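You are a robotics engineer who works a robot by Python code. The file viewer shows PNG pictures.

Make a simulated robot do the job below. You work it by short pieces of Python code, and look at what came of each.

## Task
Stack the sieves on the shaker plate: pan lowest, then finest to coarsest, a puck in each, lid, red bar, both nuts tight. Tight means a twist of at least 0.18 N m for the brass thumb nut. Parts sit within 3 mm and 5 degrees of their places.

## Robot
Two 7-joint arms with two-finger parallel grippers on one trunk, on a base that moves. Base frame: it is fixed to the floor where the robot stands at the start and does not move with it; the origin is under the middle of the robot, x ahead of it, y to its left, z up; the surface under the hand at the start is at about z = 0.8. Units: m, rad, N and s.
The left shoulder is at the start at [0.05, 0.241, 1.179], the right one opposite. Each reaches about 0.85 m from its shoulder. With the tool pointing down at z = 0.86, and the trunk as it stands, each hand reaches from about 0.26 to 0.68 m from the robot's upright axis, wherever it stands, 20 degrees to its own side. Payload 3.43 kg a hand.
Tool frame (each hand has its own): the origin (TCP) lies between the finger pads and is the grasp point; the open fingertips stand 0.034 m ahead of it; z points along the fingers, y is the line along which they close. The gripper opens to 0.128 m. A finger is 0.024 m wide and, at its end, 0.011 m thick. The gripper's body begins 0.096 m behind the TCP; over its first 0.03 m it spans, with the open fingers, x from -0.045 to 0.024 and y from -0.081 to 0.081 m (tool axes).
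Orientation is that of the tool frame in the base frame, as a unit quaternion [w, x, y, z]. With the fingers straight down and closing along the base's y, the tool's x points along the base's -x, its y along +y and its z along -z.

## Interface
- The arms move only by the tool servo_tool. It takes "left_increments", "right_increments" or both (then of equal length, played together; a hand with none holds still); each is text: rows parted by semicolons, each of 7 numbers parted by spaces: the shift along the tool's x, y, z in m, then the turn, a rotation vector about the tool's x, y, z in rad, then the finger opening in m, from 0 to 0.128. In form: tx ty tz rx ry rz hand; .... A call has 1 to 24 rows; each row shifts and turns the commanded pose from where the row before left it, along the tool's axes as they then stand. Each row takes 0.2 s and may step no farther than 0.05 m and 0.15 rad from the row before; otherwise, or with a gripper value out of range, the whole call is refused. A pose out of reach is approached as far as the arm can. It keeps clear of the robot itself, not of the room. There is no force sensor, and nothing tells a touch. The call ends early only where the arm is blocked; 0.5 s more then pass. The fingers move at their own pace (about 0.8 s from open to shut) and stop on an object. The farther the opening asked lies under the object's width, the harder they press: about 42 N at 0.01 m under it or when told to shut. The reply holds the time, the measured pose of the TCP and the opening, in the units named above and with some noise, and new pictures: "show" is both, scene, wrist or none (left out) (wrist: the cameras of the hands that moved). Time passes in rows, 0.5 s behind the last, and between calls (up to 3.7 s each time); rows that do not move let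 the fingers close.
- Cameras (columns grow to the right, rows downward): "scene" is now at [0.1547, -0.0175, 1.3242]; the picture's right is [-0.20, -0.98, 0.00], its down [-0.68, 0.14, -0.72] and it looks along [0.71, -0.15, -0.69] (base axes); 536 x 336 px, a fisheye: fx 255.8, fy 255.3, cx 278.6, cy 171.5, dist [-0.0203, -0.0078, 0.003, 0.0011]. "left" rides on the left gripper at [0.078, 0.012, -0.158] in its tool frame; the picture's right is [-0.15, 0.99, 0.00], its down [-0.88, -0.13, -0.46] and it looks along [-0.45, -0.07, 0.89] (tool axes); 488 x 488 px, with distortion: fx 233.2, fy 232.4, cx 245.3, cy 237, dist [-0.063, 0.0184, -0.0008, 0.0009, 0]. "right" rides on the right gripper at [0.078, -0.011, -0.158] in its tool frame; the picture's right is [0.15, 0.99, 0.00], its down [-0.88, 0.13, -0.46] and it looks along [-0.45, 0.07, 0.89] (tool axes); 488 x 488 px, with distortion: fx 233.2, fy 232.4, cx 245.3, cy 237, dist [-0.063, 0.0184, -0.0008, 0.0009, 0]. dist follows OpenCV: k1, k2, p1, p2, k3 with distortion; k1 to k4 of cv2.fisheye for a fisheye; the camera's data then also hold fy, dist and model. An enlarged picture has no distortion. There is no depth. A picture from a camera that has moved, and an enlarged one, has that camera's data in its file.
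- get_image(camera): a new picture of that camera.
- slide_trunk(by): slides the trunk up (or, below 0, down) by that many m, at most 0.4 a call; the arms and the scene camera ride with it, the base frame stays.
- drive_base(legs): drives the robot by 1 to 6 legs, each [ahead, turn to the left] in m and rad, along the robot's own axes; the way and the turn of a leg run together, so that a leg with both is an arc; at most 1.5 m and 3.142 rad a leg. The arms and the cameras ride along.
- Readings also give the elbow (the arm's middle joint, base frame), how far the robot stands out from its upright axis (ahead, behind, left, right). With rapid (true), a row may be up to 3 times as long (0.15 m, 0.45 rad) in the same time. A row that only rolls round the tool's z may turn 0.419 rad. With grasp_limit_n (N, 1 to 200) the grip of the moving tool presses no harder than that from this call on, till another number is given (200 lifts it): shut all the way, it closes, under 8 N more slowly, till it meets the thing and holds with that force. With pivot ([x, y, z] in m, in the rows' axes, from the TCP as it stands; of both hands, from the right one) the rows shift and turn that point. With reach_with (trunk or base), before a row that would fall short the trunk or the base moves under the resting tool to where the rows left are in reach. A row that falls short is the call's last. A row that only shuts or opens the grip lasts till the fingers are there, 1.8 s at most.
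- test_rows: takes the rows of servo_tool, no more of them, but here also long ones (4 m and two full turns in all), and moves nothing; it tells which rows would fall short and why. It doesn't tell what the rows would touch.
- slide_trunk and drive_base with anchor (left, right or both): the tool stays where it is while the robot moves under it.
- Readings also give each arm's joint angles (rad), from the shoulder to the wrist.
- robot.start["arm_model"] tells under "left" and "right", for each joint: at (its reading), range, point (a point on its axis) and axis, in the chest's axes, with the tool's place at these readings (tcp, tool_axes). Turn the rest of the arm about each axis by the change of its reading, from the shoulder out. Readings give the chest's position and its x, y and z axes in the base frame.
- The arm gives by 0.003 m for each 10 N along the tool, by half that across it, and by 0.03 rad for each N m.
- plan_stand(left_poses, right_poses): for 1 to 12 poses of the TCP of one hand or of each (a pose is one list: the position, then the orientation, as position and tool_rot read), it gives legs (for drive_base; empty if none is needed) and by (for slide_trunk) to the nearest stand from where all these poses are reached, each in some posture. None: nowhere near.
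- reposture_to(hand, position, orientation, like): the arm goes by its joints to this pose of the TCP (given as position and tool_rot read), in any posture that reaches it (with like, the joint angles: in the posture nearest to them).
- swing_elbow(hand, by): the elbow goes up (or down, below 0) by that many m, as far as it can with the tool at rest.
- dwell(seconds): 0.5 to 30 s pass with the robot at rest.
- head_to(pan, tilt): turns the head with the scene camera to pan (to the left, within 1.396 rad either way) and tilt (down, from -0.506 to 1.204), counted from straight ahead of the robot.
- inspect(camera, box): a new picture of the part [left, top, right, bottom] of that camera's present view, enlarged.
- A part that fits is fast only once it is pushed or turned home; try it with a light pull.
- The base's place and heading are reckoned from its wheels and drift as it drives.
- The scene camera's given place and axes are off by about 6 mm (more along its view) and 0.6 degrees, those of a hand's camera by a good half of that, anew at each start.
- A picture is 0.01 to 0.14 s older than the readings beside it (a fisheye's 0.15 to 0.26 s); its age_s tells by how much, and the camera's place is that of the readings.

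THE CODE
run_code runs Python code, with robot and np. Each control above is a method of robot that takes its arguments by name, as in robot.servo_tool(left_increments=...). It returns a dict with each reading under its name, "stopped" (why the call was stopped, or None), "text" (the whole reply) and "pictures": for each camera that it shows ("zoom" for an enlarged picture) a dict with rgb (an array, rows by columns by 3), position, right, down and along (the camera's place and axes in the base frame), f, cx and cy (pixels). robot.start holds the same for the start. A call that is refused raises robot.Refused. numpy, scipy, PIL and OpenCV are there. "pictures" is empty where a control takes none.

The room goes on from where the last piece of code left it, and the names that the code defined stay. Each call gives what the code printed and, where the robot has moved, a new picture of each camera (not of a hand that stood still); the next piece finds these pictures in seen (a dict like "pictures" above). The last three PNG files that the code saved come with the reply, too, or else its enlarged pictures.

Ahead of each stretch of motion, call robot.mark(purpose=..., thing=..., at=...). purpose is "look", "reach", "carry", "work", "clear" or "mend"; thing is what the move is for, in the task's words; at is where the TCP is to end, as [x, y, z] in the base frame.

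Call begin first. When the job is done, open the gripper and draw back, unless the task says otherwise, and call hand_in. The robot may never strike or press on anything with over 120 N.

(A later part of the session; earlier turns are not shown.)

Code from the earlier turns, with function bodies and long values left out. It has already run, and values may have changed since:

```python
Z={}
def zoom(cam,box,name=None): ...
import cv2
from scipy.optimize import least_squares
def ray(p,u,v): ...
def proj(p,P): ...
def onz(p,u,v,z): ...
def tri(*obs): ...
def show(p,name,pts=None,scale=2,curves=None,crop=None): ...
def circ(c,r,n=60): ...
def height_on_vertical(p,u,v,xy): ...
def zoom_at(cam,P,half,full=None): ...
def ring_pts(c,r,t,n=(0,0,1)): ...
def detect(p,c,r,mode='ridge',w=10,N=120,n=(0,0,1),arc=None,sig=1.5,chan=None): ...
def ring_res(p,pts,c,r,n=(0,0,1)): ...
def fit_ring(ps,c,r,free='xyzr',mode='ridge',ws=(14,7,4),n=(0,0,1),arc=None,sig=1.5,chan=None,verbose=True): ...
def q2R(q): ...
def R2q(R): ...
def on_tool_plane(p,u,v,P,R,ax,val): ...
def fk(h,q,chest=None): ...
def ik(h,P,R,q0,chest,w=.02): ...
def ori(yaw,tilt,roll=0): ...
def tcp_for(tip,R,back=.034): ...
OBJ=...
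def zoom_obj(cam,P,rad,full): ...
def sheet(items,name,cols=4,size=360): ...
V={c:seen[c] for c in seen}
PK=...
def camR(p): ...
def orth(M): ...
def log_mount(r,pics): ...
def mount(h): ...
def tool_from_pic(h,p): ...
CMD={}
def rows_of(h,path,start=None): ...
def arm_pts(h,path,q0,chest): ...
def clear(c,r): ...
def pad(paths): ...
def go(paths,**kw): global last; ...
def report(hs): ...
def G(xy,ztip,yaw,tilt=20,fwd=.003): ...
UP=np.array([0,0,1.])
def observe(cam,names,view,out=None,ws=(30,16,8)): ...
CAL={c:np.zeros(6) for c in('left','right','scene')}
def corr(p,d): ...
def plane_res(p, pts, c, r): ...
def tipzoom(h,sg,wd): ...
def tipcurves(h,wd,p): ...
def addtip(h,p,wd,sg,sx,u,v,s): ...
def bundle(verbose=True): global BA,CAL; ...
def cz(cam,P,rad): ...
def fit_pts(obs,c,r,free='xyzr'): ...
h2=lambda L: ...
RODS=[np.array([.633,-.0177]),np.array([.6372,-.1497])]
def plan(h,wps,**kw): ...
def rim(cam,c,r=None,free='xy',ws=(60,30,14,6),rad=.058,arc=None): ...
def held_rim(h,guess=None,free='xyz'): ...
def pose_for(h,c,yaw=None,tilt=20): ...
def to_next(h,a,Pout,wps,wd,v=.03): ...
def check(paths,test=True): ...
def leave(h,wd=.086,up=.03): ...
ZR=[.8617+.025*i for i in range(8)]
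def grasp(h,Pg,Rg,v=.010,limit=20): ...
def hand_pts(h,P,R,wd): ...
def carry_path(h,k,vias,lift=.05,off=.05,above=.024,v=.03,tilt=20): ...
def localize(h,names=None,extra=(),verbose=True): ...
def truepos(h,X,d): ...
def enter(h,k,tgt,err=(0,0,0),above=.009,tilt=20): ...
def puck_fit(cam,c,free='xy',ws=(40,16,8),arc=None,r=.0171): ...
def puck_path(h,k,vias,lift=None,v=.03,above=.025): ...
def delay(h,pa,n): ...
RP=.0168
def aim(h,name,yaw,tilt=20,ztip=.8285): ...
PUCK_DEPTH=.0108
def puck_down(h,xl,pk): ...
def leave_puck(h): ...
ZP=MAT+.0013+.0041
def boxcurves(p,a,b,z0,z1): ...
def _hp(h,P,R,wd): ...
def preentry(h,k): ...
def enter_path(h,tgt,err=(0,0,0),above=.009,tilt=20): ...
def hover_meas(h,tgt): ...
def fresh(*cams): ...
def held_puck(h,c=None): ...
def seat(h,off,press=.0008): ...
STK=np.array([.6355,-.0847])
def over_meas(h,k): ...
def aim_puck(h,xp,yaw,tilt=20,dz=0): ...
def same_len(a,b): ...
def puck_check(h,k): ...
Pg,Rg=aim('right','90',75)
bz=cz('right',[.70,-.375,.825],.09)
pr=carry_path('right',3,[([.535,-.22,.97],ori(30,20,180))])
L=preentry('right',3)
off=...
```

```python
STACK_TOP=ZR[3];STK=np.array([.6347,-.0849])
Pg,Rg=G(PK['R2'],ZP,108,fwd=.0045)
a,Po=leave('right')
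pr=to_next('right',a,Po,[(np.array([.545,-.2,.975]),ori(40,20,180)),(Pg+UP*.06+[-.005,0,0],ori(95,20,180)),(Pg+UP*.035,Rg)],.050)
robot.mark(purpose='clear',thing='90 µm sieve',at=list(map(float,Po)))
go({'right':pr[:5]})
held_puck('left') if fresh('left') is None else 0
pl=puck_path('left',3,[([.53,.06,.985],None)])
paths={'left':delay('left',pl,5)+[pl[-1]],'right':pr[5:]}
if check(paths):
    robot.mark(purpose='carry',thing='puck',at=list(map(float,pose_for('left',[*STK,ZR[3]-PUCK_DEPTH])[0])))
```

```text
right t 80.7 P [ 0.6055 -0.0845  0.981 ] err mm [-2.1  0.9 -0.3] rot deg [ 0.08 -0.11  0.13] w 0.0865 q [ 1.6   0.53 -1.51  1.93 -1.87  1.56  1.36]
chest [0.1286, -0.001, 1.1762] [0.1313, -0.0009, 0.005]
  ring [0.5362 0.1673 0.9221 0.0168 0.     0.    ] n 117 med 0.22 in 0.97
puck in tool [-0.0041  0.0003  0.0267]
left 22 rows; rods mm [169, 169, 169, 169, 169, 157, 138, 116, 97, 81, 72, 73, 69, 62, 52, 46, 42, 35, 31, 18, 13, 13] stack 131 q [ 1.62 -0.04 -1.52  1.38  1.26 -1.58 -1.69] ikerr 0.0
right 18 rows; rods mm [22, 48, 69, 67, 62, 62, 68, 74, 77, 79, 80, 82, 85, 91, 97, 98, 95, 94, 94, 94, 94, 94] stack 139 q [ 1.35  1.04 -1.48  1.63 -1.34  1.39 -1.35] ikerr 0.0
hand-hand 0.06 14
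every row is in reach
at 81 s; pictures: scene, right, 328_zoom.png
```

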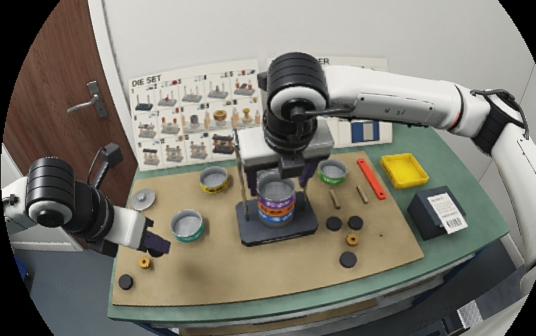

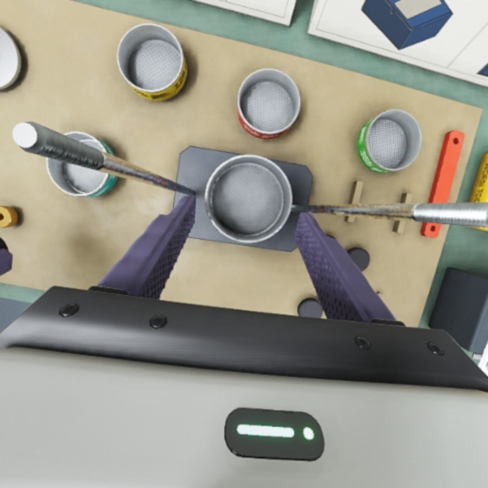

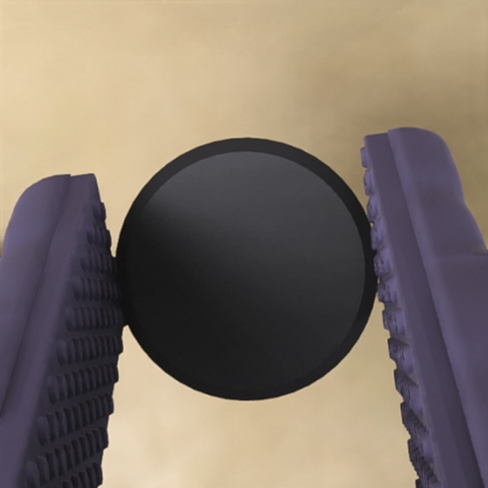

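```python
go(paths)
xl,pk=over_meas('left',3)
xp,p=puck_fit('right',PK['R2'],r=RP);show(p,'b.png',curves=[circ(xp[:3],RP)],scale=1)
```

```text
left t 85.4 P [ 0.6279 -0.0864  0.9888] err mm [-1.5 -1.7  0.6] rot deg [ 0.05 -0.42 -0.06] w 0.0366 q [ 1.6  -0.05 -1.52  1.39  1.23 -1.59 -1.69]
right t 85.4 P [ 0.5822 -0.2731  0.8883] err mm [0.  1.7 0.4] rot deg [ 0.1  -0.14 -0.06] w 0.05 q [ 1.31  1.05 -1.46  1.63 -1.36  1.38 -1.35]
chest [0.1303, 0.0011, 1.1835] [0.1313, -0.0009, 0.005]
  ring [ 0.6329 -0.0851  0.9352  0.0386  0.      0.    ] n 87 med 0.17 in 0.95
puck [ 0.6334 -0.0866  0.9624] off mm [ 0.5 -1.5 27.2]
  ring [ 0.5817 -0.2682  0.8258  0.0168  0.      0.    ] n 120 med 0.49 in 1.0
at 85 s; pictures: scene, right, left, a.png, b.png
```

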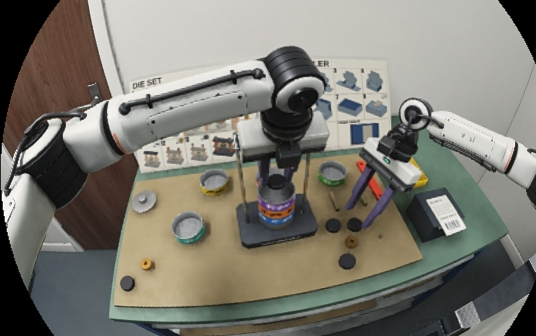

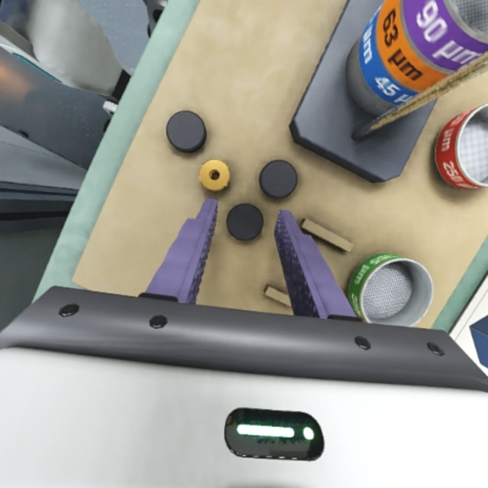

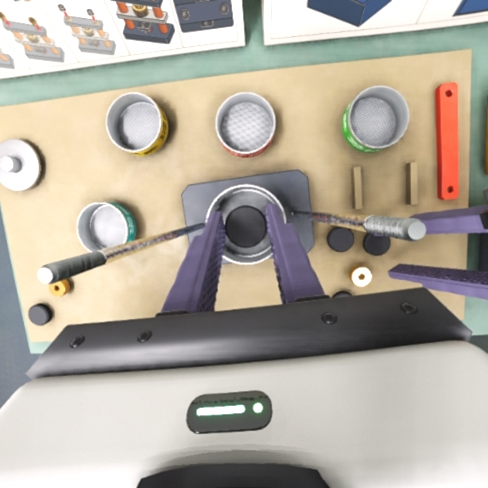

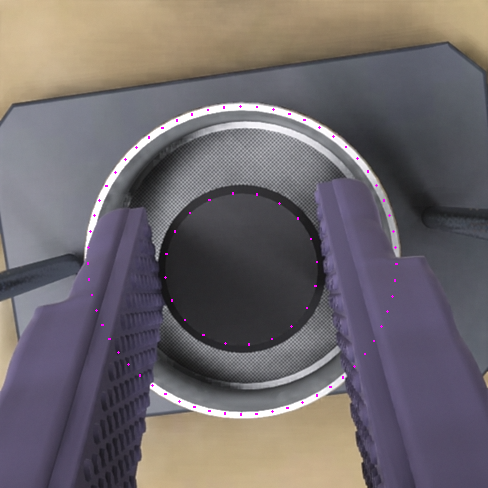

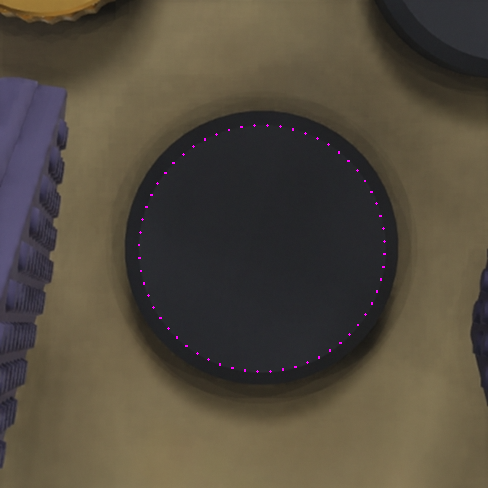

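```python
Pg,Rg=aim_puck('right',xp,108)
xl2=xl.copy();xl2[2]+=.001
pl,pr=same_len(puck_down('left',xl2,pk),plan('right',[(Pg,Rg,.05)],v=.007))
pl+=[pl[-1],(pl[-1][0],pl[-1][1],.0415)];pr+=[pr[-1],(Pg,Rg,0.)]
go({'left':pl,'right':pr},grasp_limit_n=20)
puck_check('left',3);held_puck('right')
```

```text
left t 88.7 P [ 0.6287 -0.0842  0.9518] err mm [-0.3 -0.9  0.6] rot deg [ 0.05 -0.4  -0.2 ] w 0.0417 q [ 1.53 -0.04 -1.56  1.4   1.18 -1.54 -1.67]
right t 88.7 P [ 0.5833 -0.2741  0.8544] err mm [-0.6  1.9  1.5] rot deg [ 0.03  0.07 -0.02] w 0.0365 q [ 1.25  1.02 -1.47  1.59 -1.39  1.32 -1.38]
chest [0.1303, 0.0011, 1.1835] [0.1313, -0.0009, 0.005]
  ring [ 0.6333 -0.085   0.9357  0.0386  0.      0.    ] n 87 med 0.03 in 0.98
  ring [ 0.6343 -0.0837  0.9251  0.0168  0.      0.    ] n 120 med 0.02 in 1.0
puck vs rim mm [  1.    1.3 -10.6]
  ring [ 0.5811 -0.2687  0.827   0.0168  0.      0.    ] n 120 med 0.23 in 0.99
puck in tool [-0.0039 -0.0004  0.0277]
at 89 s; pictures: scene, right, left, a.png
```

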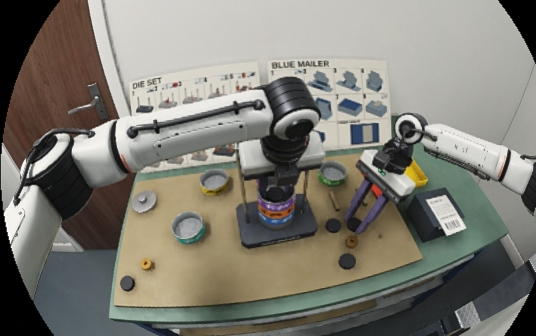

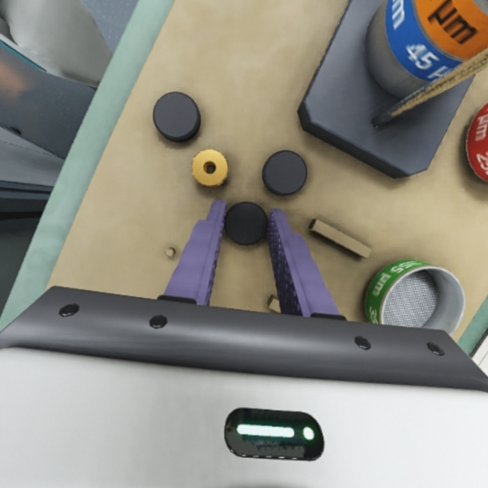

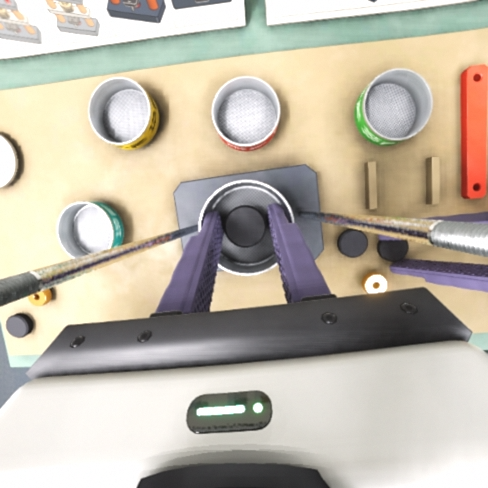

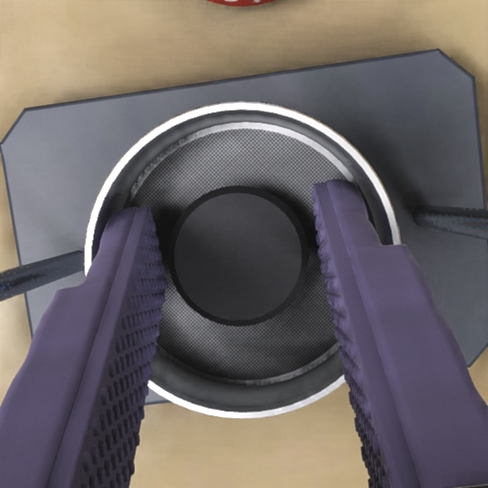

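```python
Pg,Rg=G(OBJ['125'],.8285,-20)
a,Po=leave_puck('left')
pl=to_next('left',a,Po,[(np.array([.545,.09,.98]),ori(-10,20,180)),(np.array([.68,.14,.945]),Rg),(Pg+UP*.05+[-.005,.02,0],Rg),(Pg+UP*.038,Rg)],.11,v=.033)
pr=plan('right',[(CMD['right'][0]+UP*.035,CMD['right'][1],0),(np.array([.56,-.29,.95]),ori(70,20,180),0)],v=.02,w=.08)
paths={'left':pl[4:]+[pl[-1]],'right':pr}
robot.mark(purpose='clear',thing='puck',at=list(map(float,Po)))
go({'left':pl[:4]})
check(paths)
```

```text
left t 89.9 P [ 0.6297 -0.0834  0.9838] err mm [ 0.7 -0.1  0.6] rot deg [-0.01 -0.43 -0.08] w 0.0417 q [ 1.58 -0.04 -1.52  1.4   1.22 -1.58 -1.69]
chest [0.1302, 0.0011, 1.1835] [0.1313, -0.0009, 0.005]
left 19 rows; rods mm [29, 46, 64, 67, 78, 76, 70, 74, 73, 63, 63, 72, 73, 68, 61, 54, 52, 48, 48] stack 76 q [ 1.42  0.23 -1.52  1.06  1.27 -1.21 -2.63] ikerr 0.0
right 12 rows; rods mm [99, 99, 101, 104, 106, 107, 109, 111, 114, 117, 120, 121, 121, 121, 121, 121, 121, 121, 121] stack 143 q [ 1.39  1.29 -1.4   1.96 -1.43  1.29 -0.59] ikerr 0.0
hand-hand 0.07 1
every row is in reach
at 90 s; pictures: scene, left
```

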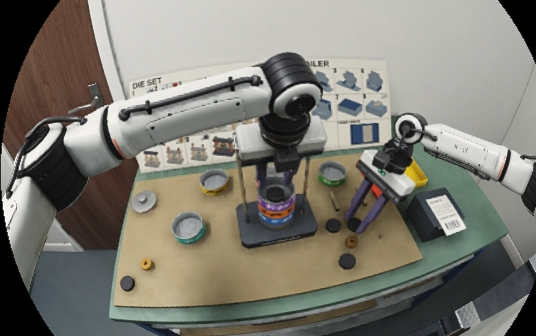

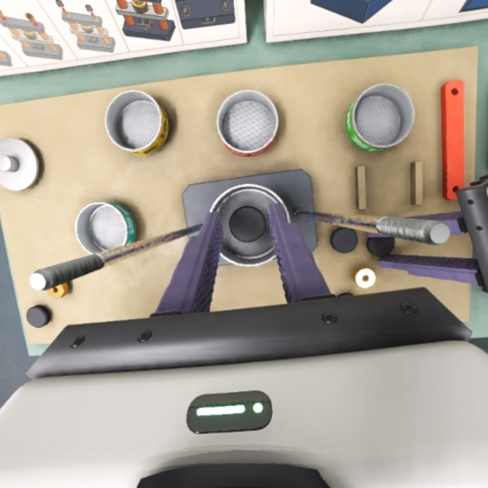

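```python
robot.mark(purpose='reach',thing='125 µm sieve',at=list(map(float,Pg)))
go(paths)
Pg2,Rg=aim('left','125',-20)
assert np.linalg.norm(Pg2-Pg)<.005
grasp('left',Pg2,Rg,v=.009)
x,p=held_rim('left',np.array([.002,0,.019]))
ONMAT=['180','250','355']
pl=carry_path('left',4,[([.70,.135,.955],ori(-15,20,180)),([.545,.09,.99],None)],v=.032)
ok=check({'left':pl})
```

```text
left t 94.0 P [0.7794 0.0601 0.8993] err mm [ 2.1 -1.1  0.9] rot deg [-0.08 -0.03  0.15] w 0.1096 q [ 1.43  0.22 -1.52  1.03  1.28 -1.21 -2.65]
right t 94.0 P [ 0.5594 -0.2898  0.95  ] err mm [-0.6  0.2 -0. ] rot deg [-0.12  0.07  0.08] w 0.0365 q [ 1.41  1.29 -1.42  1.95 -1.42  1.3  -0.59]
chest [0.1287, 0.0005, 1.1818] [0.1312, -0.0009, 0.005]
  ring [0.7853 0.0599 0.8445 0.0386 0.     0.    ] n 117 med 0.01 in 1.0
left t 97.7 P [0.7784 0.0634 0.8611] err mm [ 2.4 -0.1  0.6] rot deg [-0.21 -0.04  0.07] w 0.0799 q [ 1.36  0.22 -1.53  1.01  1.24 -1.14 -2.65]
chest [0.1288, 0.0004, 1.1818] [0.1313, -0.0009, 0.005]
  ring [0.786  0.0605 0.8444 0.0386 0.     0.    ] n 110 med 0.04 in 0.98
in tool [0.0019 0.0001 0.0184]
left 19 rows; rods mm [48, 46, 47, 57, 67, 66, 57, 56, 66, 74, 74, 62, 48, 44, 50, 51, 43, 36, 36] stack 10 q [ 1.61 -0.04 -1.48  1.57  1.26 -1.68 -1.53] ikerr 0.0
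hand-hand 0.075 17
every row is in reach
at 98 s; pictures: scene, right, left, 351_zoom.png, 354_zoom.png
```

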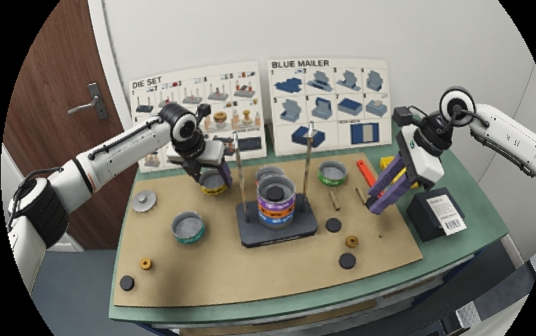

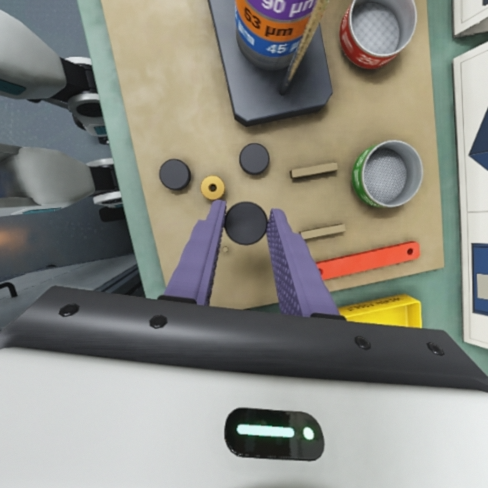

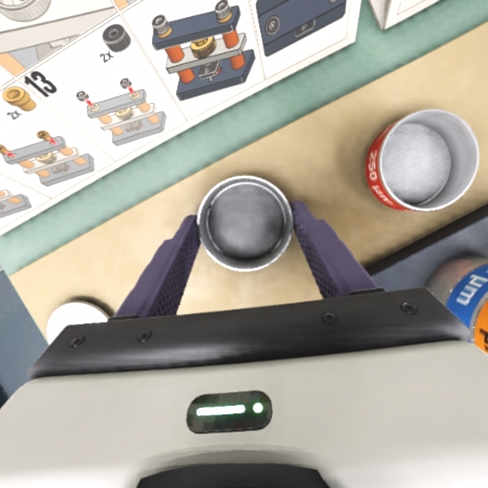

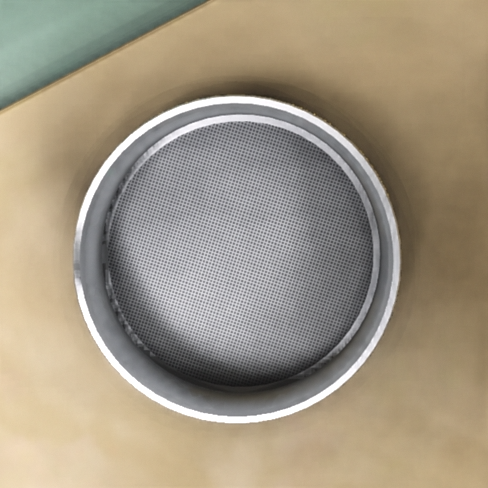

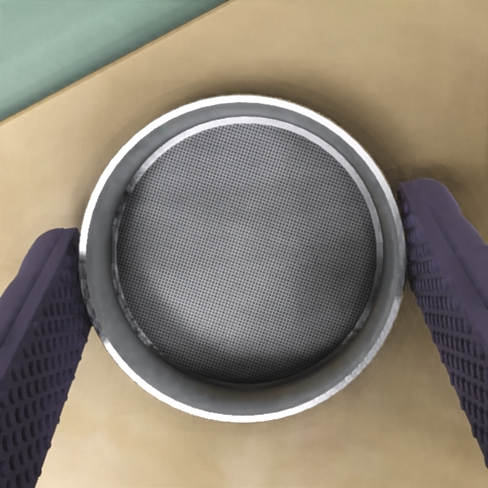

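```python
robot.mark(purpose='carry',thing='125 µm sieve',at=list(map(float,pose_for('left',[*STK,ZR[4]])[0])))
go({'left':pl})
L=preentry('left',4)
RT=[]
def rodtops(h,d=None):
    d=localize(h) if d is None else d
    ps=[corr(cz(h,[*RODS[i],1.088],.008),d) for i in(0,1)]
    RT.append(ps);return ps
if np.linalg.norm(L[:2]-STK)<.0025 and abs(L[2]-ZR[3])<.002:
    tgt=np.array([*(L[:2]*.6+STK*.4),ZR[4]])
    go({'left':enter_path('left',tgt,(.0005,-.0005,.0005),above=.010)})
    off=hover_meas('left',tgt)
    ps=rodtops('left')
    sheet([(p,[circ([*RODS[i],1.088],.0033,24)],'rod') for i,p in enumerate(ps)],'b.png',cols=2,size=488)
    fresh('scene');show(cz('scene',tgt-UP*.01,.05),'c.png',scale=1)
```

```text
left t 101.7 P [ 0.5766 -0.0878  1.0013] err mm [-0.  -1.2 -1.1] rot deg [-0.07 -0.23  0.06] w 0.0799 q [ 1.63 -0.04 -1.49  1.57  1.28 -1.66 -1.53]
chest [0.1291, -0.0008, 1.1793] [0.1313, -0.0009, 0.005]
  ring [ 0.5848 -0.0877  0.9847  0.0386  0.      0.    ] n 115 med 0.23 in 0.96
in tool [0.002  0.0001 0.0184]
  ring [ 0.6334 -0.0848  0.9362  0.0386  0.      0.    ] n 64 med 0.0 in 1.0
  localized on ['180', '250', '355'] [ 0.1 -0.9 -0.2] [0.02 0.01 0.01] rms 0.17
lower true [ 0.6344 -0.085   0.9363] held true [ 0.5858 -0.0879  0.9848]
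left t 103.6 P [ 0.6276 -0.085   0.9894] err mm [ 1.7 -0.4  1.7] rot deg [-0.16 -0.18 -0.02] w 0.0799 q [ 1.61 -0.04 -1.51  1.39  1.24 -1.59 -1.69]
chest [0.1291, -0.0008, 1.1793] [0.1313, -0.0009, 0.005]
  ring [ 0.6357 -0.0849  0.9729  0.0386  0.      0.    ] n 112 med 0.22 in 0.96
in tool [0.0019 0.0001 0.0184]
  localized on ['180', '250', '355'] [-0.3 -0.8 -0.1] [ 0.05  0.05 -0.09] rms 0.2
held true [ 0.6367 -0.0848  0.9728] off mm [ 2.1  0.1 11.1]
  localized on ['180', '250', '355'] [-0.4 -0.8 -0.1] [ 0.05  0.05 -0.09] rms 0.21
at 104 s; pictures: scene, left, a.png, b.png, c.png
```

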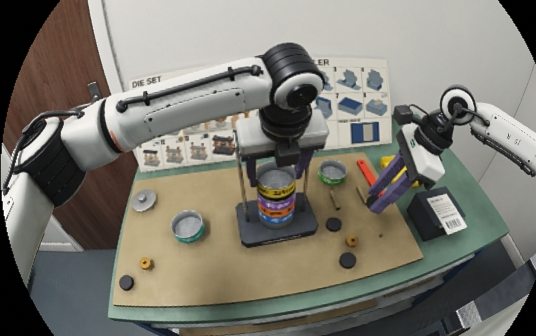

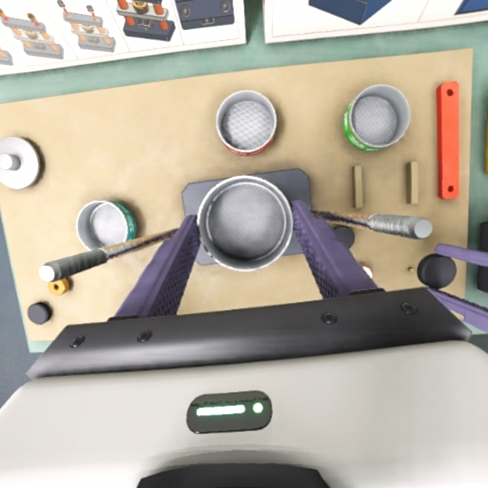

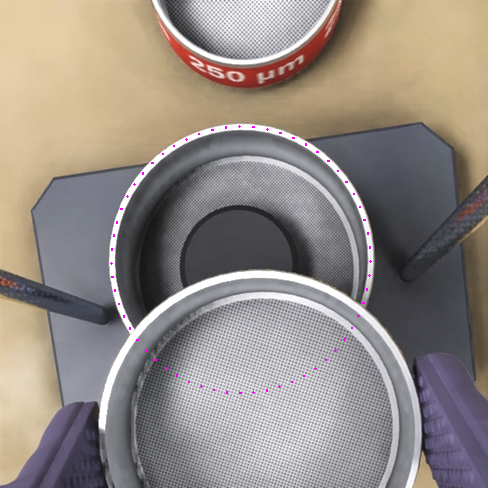

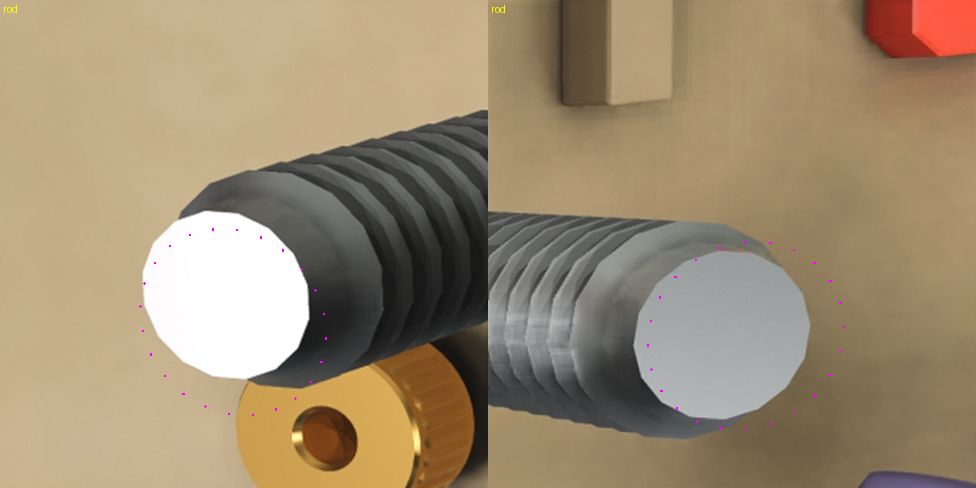

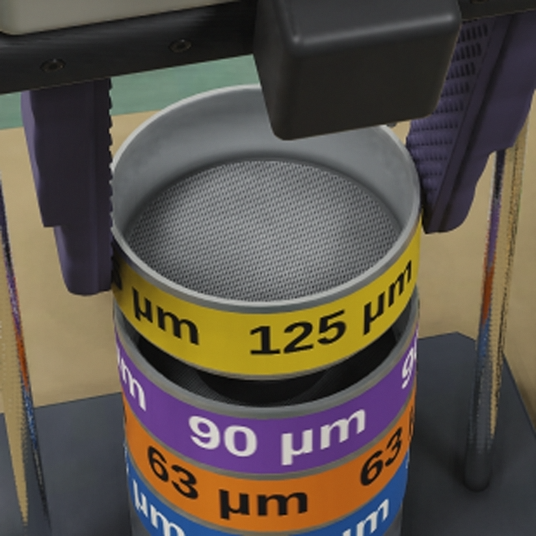

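```python
for z in(1.087,1.0875,1.088):
    a=onz(ps[0],226,295,z);b=onz(ps[1],234,335,z);print(a.round(4),b.round(4),np.linalg.norm(a-b).round(4))
X=seat('left',np.array([.0016,-.0002,off[2]]),press=.0005)
```

```text
[ 0.6338 -0.0166  1.087 ] [ 0.6372 -0.1496  1.087 ] 0.133
[ 0.6339 -0.0171  1.0875] [ 0.6372 -0.1493  1.0875] 0.1322
[ 0.634  -0.0177  1.088 ] [ 0.6373 -0.1489  1.088 ] 0.1313
left t 104.5 P [ 0.6248 -0.0832  0.9766] err mm [0.5 1.3 0.4] rot deg [-0.11 -0.37  0.12] w 0.0799 q [ 1.59 -0.04 -1.52  1.41  1.23 -1.58 -1.67]
chest [0.1291, -0.0008, 1.1793] [0.1313, -0.0009, 0.005]
  ring [ 0.6329 -0.083   0.96    0.0386  0.      0.    ] n 112 med 0.23 in 0.96
in tool [0.0019 0.0001 0.0184]
  localized on ['180', '250', '355'] [ 1.1 -0.9 -1.3] [0.   0.01 0.08] rms 0.2
held true [ 0.6338 -0.0844  0.9612]
at 105 s; pictures: scene, left, a.png
```

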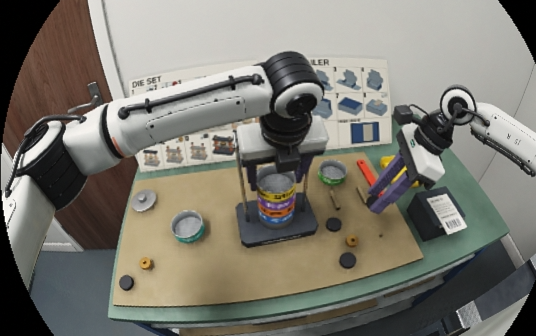

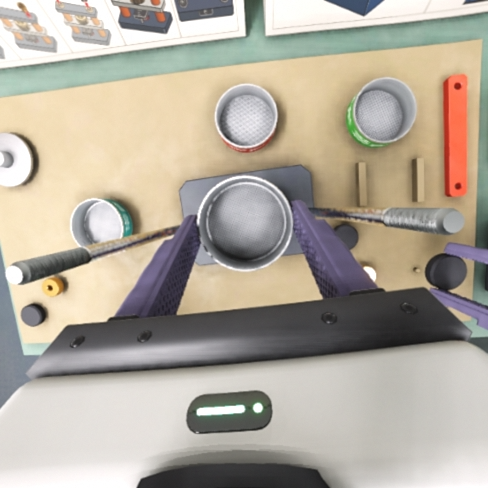

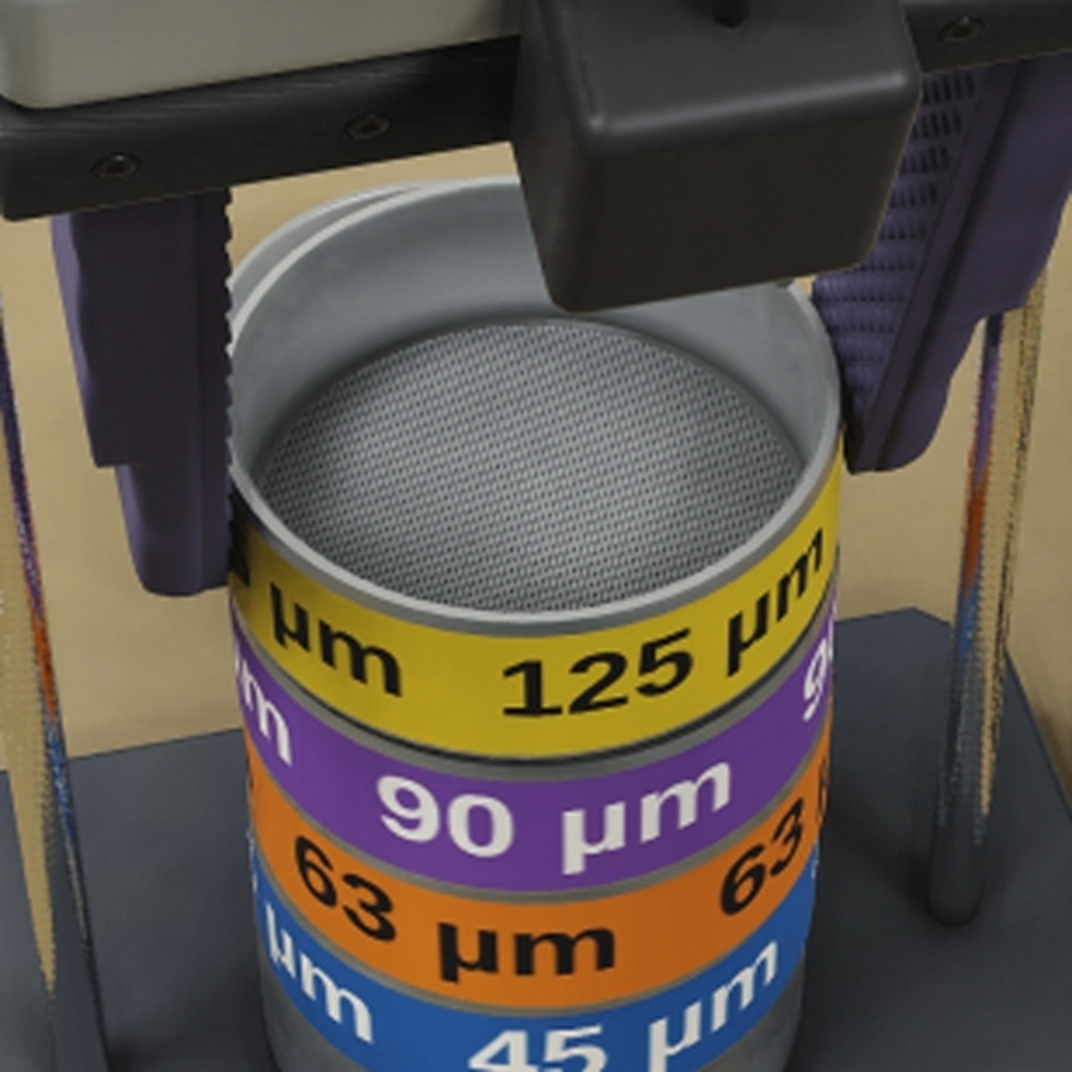

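```python
ps_=cz('scene',X,.05);xt=fit_ring(ps_,X,BA,'xyzab',ws=(14,8,4),sig=2.2)
RODS=[np.array([.6339,-.0173]),np.array([.6372,-.1492])];ZROD=1.0876
a,Po=leave('left')
robot.mark(purpose='clear',thing='125 µm sieve',at=list(map(float,Po)))
go({'left':a})
fresh('scene');ps_=cz('scene',X-UP*.015,.05);xt=fit_ring(ps_,X,BA,'xyzab',ws=(14,8,4),sig=2.2);show(ps_,'a.png')
xl,p=rim('left',X,free='xyz',ws=(16,8));print(truepos('left',xl,localize('left')).round(4))
```

```text
ring [ 0.6343 -0.0845  0.9635  0.0386 -0.0038  0.0026] n 92 med 0.2 in 0.95
left t 106.3 P [ 0.6068 -0.0865  1.0069] err mm [ 0.5 -1.5  0.8] rot deg [-0.22 -0.22  0.03] w 0.086 q [ 1.63 -0.04 -1.48  1.47  1.27 -1.65 -1.63]
chest [0.129, -0.0009, 1.1793] [0.1313, -0.0009, 0.005]
  ring [ 0.6336 -0.0846  0.9613  0.0386 -0.0018 -0.0011] n 111 med 0.22 in 1.0
  ring [ 0.6331 -0.0853  0.9605  0.0386  0.      0.    ] n 108 med 0.22 in 1.0
  localized on ['180', '250', '355'] [-0.8 -0.6 -0.9] [ 0.05 -0.04 -0.03] rms 0.18
[ 0.6341 -0.0845  0.9613]
at 106 s; pictures: scene, left, a.png
```

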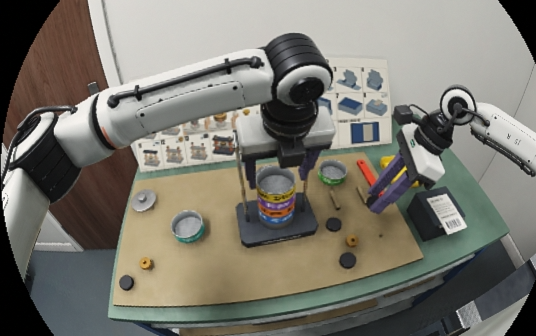

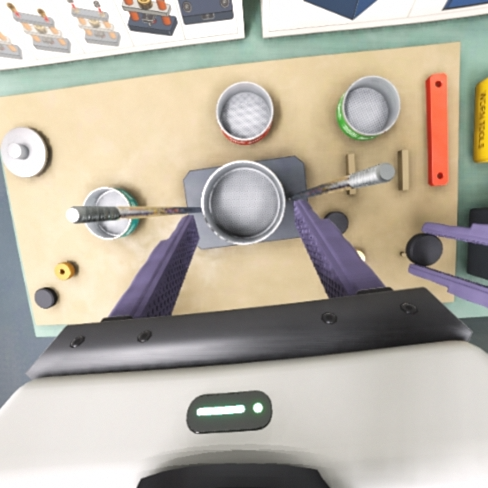

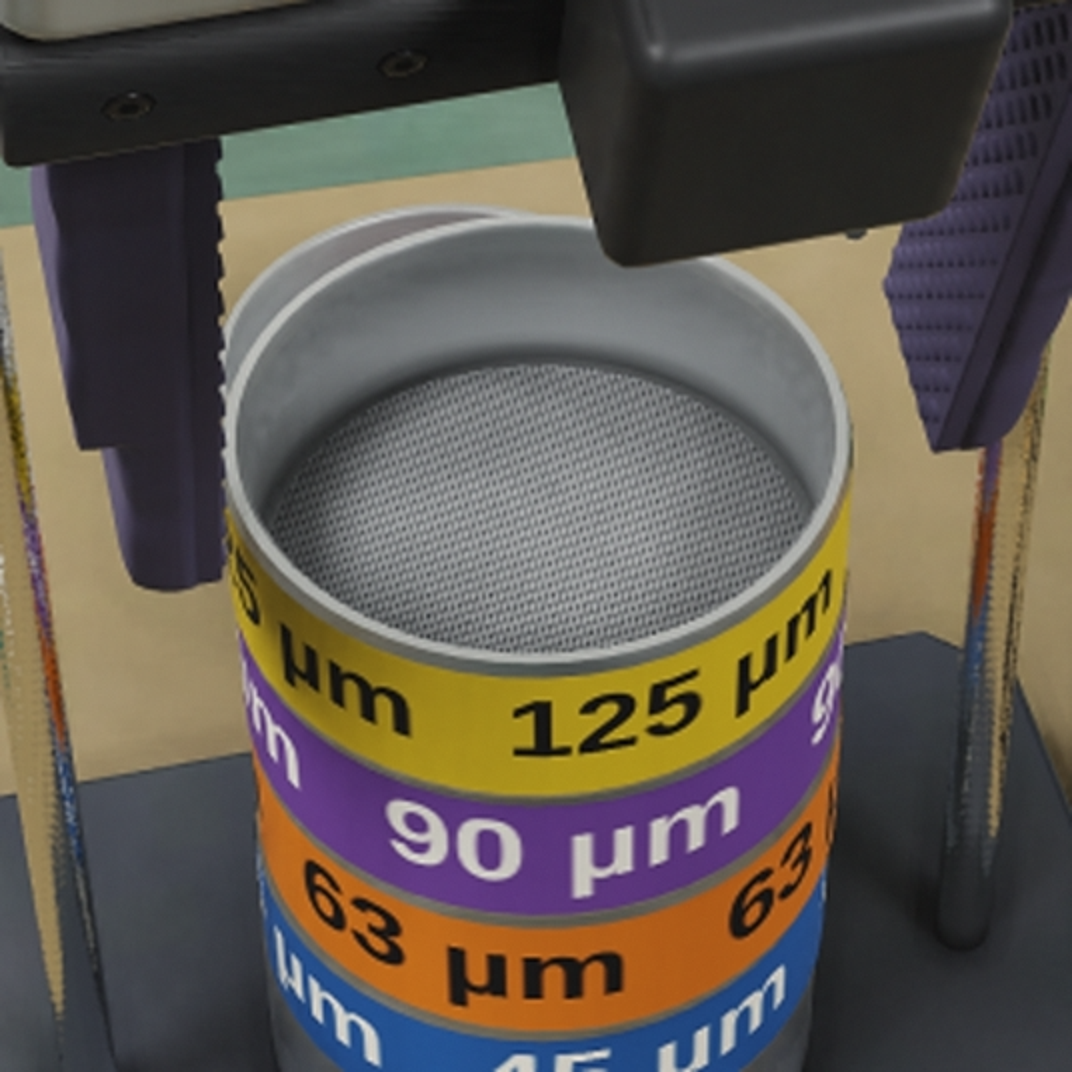

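```python
STACK_TOP=ZR[4];STK=np.array([.6341,-.0845])
ZR=[.8615+.025*i for i in range(8)]
Pg,Rg=G(OBJ['180'],.8285,-10)
pl=to_next('left',[tuple(CMD['left'])],Po,[(np.array([.545,.07,.99]),Rg),(Pg+UP*.06+[-.015,0,0],Rg),(Pg+UP*.038,Rg)],.112)[1:]
fresh('right');held_puck('right')
pr=puck_path('right',4,[([.535,-.19,1.005],ori(25,20,180))])
paths={'left':pl,'right':delay('right',pr,4)+[pr[-1]]}
if check(paths):
    robot.mark(purpose='carry',thing='puck',at=list(map(float,pose_for('right',[*STK,ZR[4]-PUCK_DEPTH])[0])))
```

```text
ring [ 0.561  -0.2844  0.9225  0.0168  0.      0.    ] n 95 med 0.02 in 0.99
puck in tool [-0.0039 -0.0004  0.0277]
left 14 rows; rods mm [23, 49, 66, 72, 81, 81, 73, 71, 67, 61, 62, 68, 72, 70, 70, 70, 70, 70, 70, 70, 70, 70] stack 106 q [ 1.41  0.67 -1.56  1.87  1.12 -1.35 -2.07] ikerr 0.0
right 22 rows; rods mm [122, 122, 122, 122, 117, 109, 104, 98, 92, 86, 79, 71, 69, 63, 52, 47, 42, 35, 30, 25, 24, 24] stack 132 q [ 1.63  0.5  -1.46  1.83 -1.82  1.59  1.28] ikerr 0.0
hand-hand 0.074 1
every row is in reach
at 106 s; pictures: scene, 398_zoom.png
```

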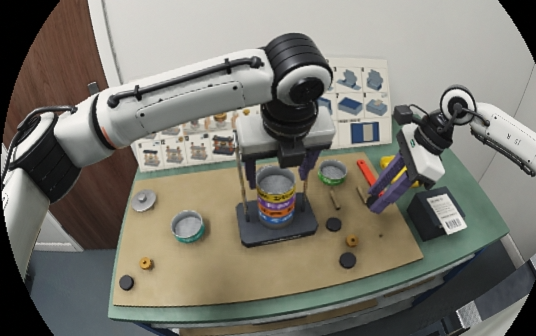

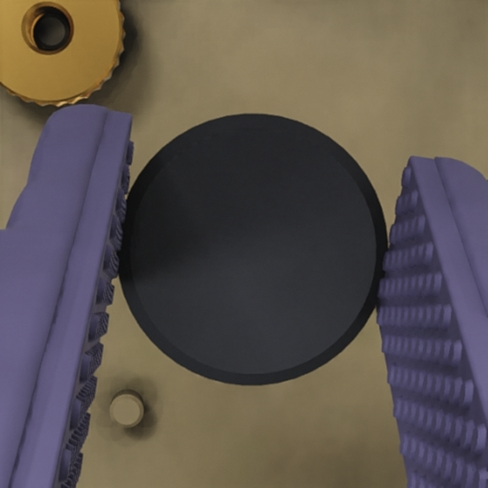

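```python
go(paths)
xl,pk=over_meas('right',4)
Pg2,Rg=aim('left','180',-10)
assert np.linalg.norm(Pg2-Pg)<.005 and np.linalg.norm((pk-xl[:3])[:2])<.004
xl2=xl.copy();xl2[2]+=.0007
pl,pr=same_len(plan('left',[(Pg2,Rg,.112)],v=.008),puck_down('right',xl2,pk))
pl+=[pl[-1],(Pg2,Rg,0.)];pr+=[pr[-1],(pr[-1][0],pr[-1][1],.0415)]
go({'left':pl,'right':pr},grasp_limit_n=20)
puck_check('right',4);x,p=held_rim('left',np.array([.002,0,.019]))
```

```text
left t 111.0 P [0.6369 0.1287 0.8997] err mm [ 1.2 -1.9  1.2] rot deg [-0.16 -0.14  0.19] w 0.1122 q [ 1.41  0.66 -1.57  1.87  1.11 -1.34 -2.06]
right t 111.0 P [ 0.627  -0.0835  1.0125] err mm [-1.3  1.7 -1.4] rot deg [-0.01  0.03  0.46] w 0.0365 q [ 1.62  0.5  -1.46  1.84 -1.83  1.6   1.28]
chest [0.1285, 0.0004, 1.1814] [0.1313, -0.0009, 0.005]
  ring [ 0.6331 -0.0828  0.9608  0.0386  0.      0.    ] n 84 med 0.13 in 0.96
puck [ 0.6328 -0.0828  0.9851] off mm [-0.3 -0.  24.3]
  ring [0.6442 0.129  0.845  0.0386 0.     0.    ] n 120 med 0.03 in 1.0
left t 114.9 P [0.6368 0.1311 0.861 ] err mm [ 1.8 -0.5  0.5] rot deg [-0.23 -0.17  0.17] w 0.0794 q [ 1.34  0.66 -1.6   1.84  1.04 -1.28 -2.05]
right t 114.9 P [ 0.628  -0.0832  0.9796] err mm [-0.7  1.9  0.2] rot deg [-0.05  0.11 -0.21] w 0.0412 q [ 1.56  0.5  -1.5   1.84 -1.89  1.55  1.3 ]
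chest [0.1286, 0.0004, 1.1814] [0.1313, -0.0009, 0.005]
  ring [ 0.6327 -0.0825  0.9607  0.0386  0.      0.    ] n 86 med 0.03 in 0.99
  ring [ 0.6337 -0.0823  0.9499  0.0168  0.      0.    ] n 120 med 0.02 in 1.0
puck vs rim mm [  1.    0.1 -10.7]
  ring [0.6431 0.1297 0.8441 0.0386 0.     0.    ] n 115 med 0.23 in 0.97
in tool [0.0002 0.0002 0.018 ]
at 115 s; pictures: scene, right, left, a.png
```

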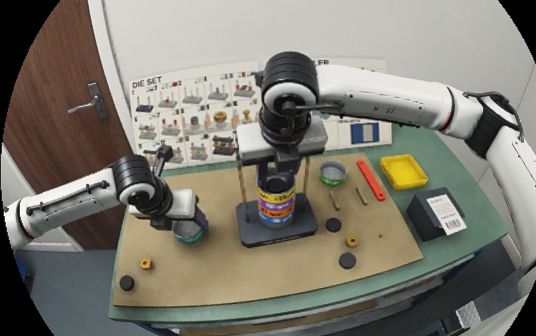

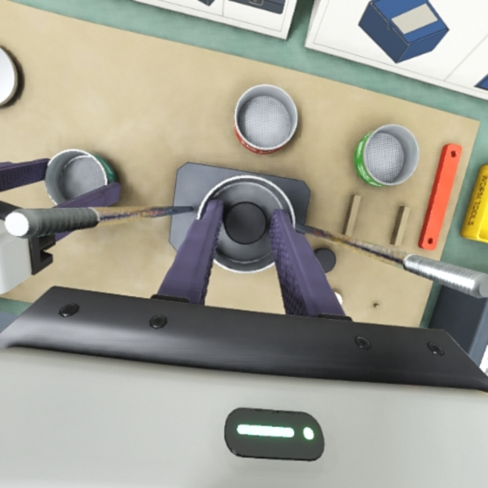

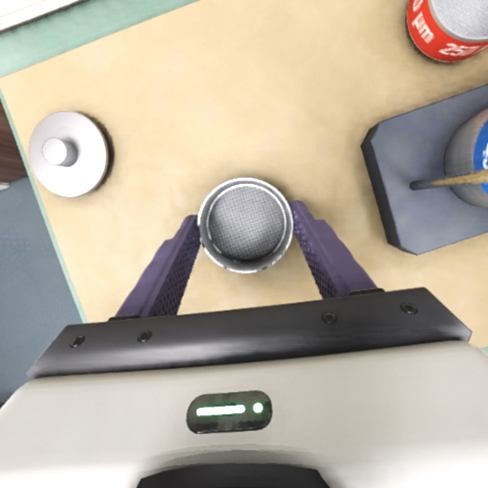

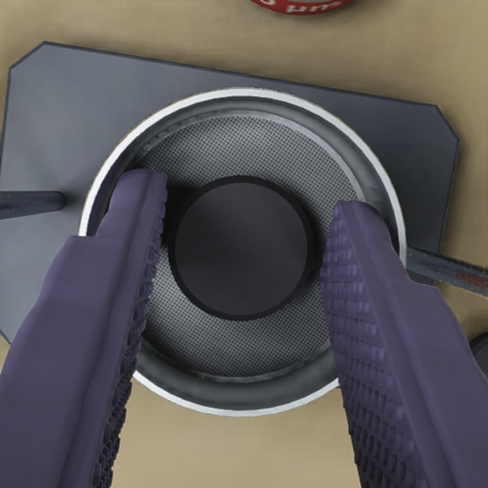

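```python
ONMAT=['250','355']
Pg,Rg=G(PK['R3'],ZP,75,fwd=.0045)
a,Po=leave_puck('right')
pr=to_next('right',a,Po,[(np.array([.54,-.2,1.0]),ori(30,20,180)),(Pg+UP*.065+[-.01,-.015,0],ori(65,20,180)),(Pg+UP*.035,Rg)],.052)
robot.mark(purpose='clear',thing='puck',at=list(map(float,Po)))
go({'right':pr[:4]})
pl=carry_path('left',5,[([.55,.085,1.0],None)])
paths={'left':delay('left',pl,3),'right':pr[4:]}
ok=check(paths)
```

```text
right t 116.0 P [ 0.6297 -0.0845  1.0125] err mm [1.1 0.6 1.1] rot deg [-0.07  0.14 -0.14] w 0.0412 q [ 1.61  0.5  -1.45  1.83 -1.83  1.6   1.28]
chest [0.1285, 0.0004, 1.1814] [0.1313, -0.0009, 0.005]
left 19 rows; rods mm [71, 71, 71, 71, 71, 69, 70, 72, 73, 71, 64, 51, 44, 46, 53, 52, 44, 35, 35] stack 9 q [ 1.66 -0.04 -1.45  1.55  1.31 -1.7  -1.55] ikerr 0.0
right 15 rows; rods mm [27, 40, 59, 66, 64, 67, 76, 83, 82, 77, 68, 62, 56, 50, 46, 46, 46, 46, 46] stack 118 q [ 1.31  1.05 -1.47  1.84 -1.55  1.18 -0.56] ikerr 0.0
hand-hand 0.033 17
every row is in reach
at 116 s; pictures: scene, right
```

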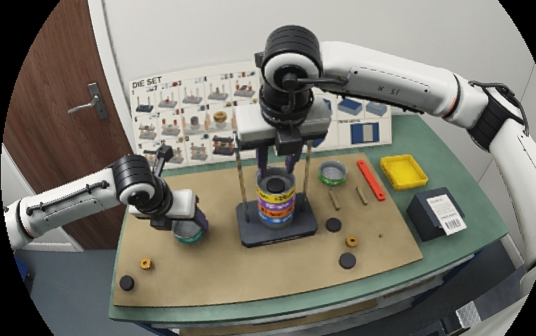

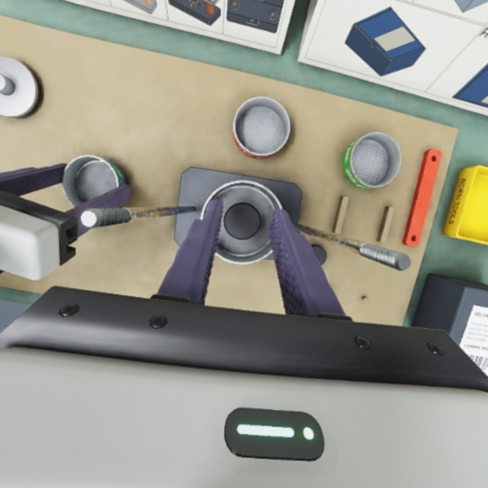

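```python
def rodtop_px(h,i):
    full=corr(V[h],CAL[h]);c=np.array([*RODS[i],ZROD]);q=proj(full,c)[0]
    if not(12<q[0]<476 and 12<q[1]<300): return None
    p=cz(h,c,.008);u,v=proj(p,c)[0]
    im=cv2.GaussianBlur(p['rgb'],(0,0),1.2);m=np.zeros((im.shape[0]+2,im.shape[1]+2),np.uint8)
    cv2.floodFill(im.copy(),m,(int(u),int(v)),0,(2,)*3,(2,)*3,4|cv2.FLOODFILL_MASK_ONLY|(255<<8))
    m=m[1:-1,1:-1]>0;ys,xs=np.nonzero(m)
    ar=cv2.contourArea(proj(p,circ(c,.003,24)).astype(np.float32))
    if not .72<len(xs)/ar<1.2: print('   rod',i,'not found',round(len(xs)/ar,2));return None
    return p,np.array([xs.mean(),ys.mean()])
def localize(h,names=None,rods=True,verbose=True):
    full=corr(V[h],CAL[h]);obs=[]
    for n,c in [(n,OBJ[n]) for n in (ONMAT if names is None else names)]:
        q=proj(full,circ(c,.04,12))
        if (np.array(c)-full['position'])@full['along']<.05: continue
        ok=(q[:,0]>2)&(q[:,0]<485)&(q[:,1]>2)&(q[:,1]<290)
        if ok.mean()<.6: continue
        try:
            p=cz(h,c,.052);x=fit_ring(p,c,BA,'xy',ws=(24,12,6),sig=2.2,verbose=False);x=fit_ring(p,x[:3],BA,'xyr',ws=(6,4),sig=2.2,verbose=False)
            pts=detect(p,x[:3],x[3],'ridge',4,sig=2.2);pts=pts[abs(ring_res(p,pts,x[:3],x[3]))<1.0]
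        except Exception as e: continue
        if len(pts)>45 and np.linalg.norm(x[:2]-np.array(c[:2]))<.006: obs.append((n,c,p,pts[::2]))
    ro=[(i,rodtop_px(h,i)) for i in(0,1)] if rods else []
    ro=[(i,*r) for i,r in ro if r is not None]
    def f(d):
        return np.concatenate([plane_res(corr(p,d),q,np.array(c),BA)/.0015 for n,c,p,q in obs]+[(onz(corr(p,d),*q,ZROD)[:2]-RODS[i])/.0002 for i,p,q in ro]+[d/np.array([.0012]*3+[.003]*3)])
    s=least_squares(f,np.zeros(6),loss='soft_l1',x_scale=1e-3)
    if verbose: print('  localized on',[o[0] for o in obs],[o[0] for o in ro],(s.x[:3]*1e3).round(1),np.degrees(s.x[3:]).round(2),'rms',np.sqrt(np.mean(s.fun**2)).round(2),'rod res',s.fun[-6-2*len(ro):-6].round(1))
    return s.x
robot.mark(purpose='carry',thing='180 µm sieve',at=list(map(float,pose_for('left',[*STK,ZR[5]])[0])))
go(paths)
L=preentry('left',5)
xp,p=puck_fit('right',PK['R3'],r=RP);show(p,'b.png',curves=[circ(xp[:3],RP)],scale=1)
```

```text
left t 120.1 P [ 0.5782 -0.0863  1.028 ] err mm [ 0.4 -0.3  0.6] rot deg [-0.31 -0.12 -0.03] w 0.0794 q [ 1.67 -0.03 -1.44  1.55  1.31 -1.71 -1.56]
right t 120.1 P [ 0.5909 -0.2226  0.8884] err mm [1.8 0.3 0.6] rot deg [-0.05  0.24  0.15] w 0.0524 q [ 1.34  1.05 -1.48  1.84 -1.53  1.19 -0.56]
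chest [0.1296, 0.0006, 1.1762] [0.1312, -0.0009, 0.005]
  ring [ 0.5847 -0.0864  1.0112  0.0386  0.      0.    ] n 116 med 0.24 in 0.94
in tool [0.0003 0.0002 0.018 ]
  ring [ 0.6327 -0.0862  0.9606  0.0386  0.      0.    ] n 64 med 0.03 in 1.0
   rod 1 not found 2.51
  localized on ['250', '355'] [0] [-1.8 -0.7 -0.5] [ 0.06 -0.04 -0.07] rms 0.19 rod res [-0.  -0.1]
lower true [ 0.6339 -0.0843  0.9611] held true [ 0.5858 -0.0846  1.0116]
  ring [ 0.5922 -0.2168  0.8258  0.0168  0.      0.    ] n 104 med 0.59 in 0.9
at 120 s; pictures: scene, right, left, a.png, b.png
```

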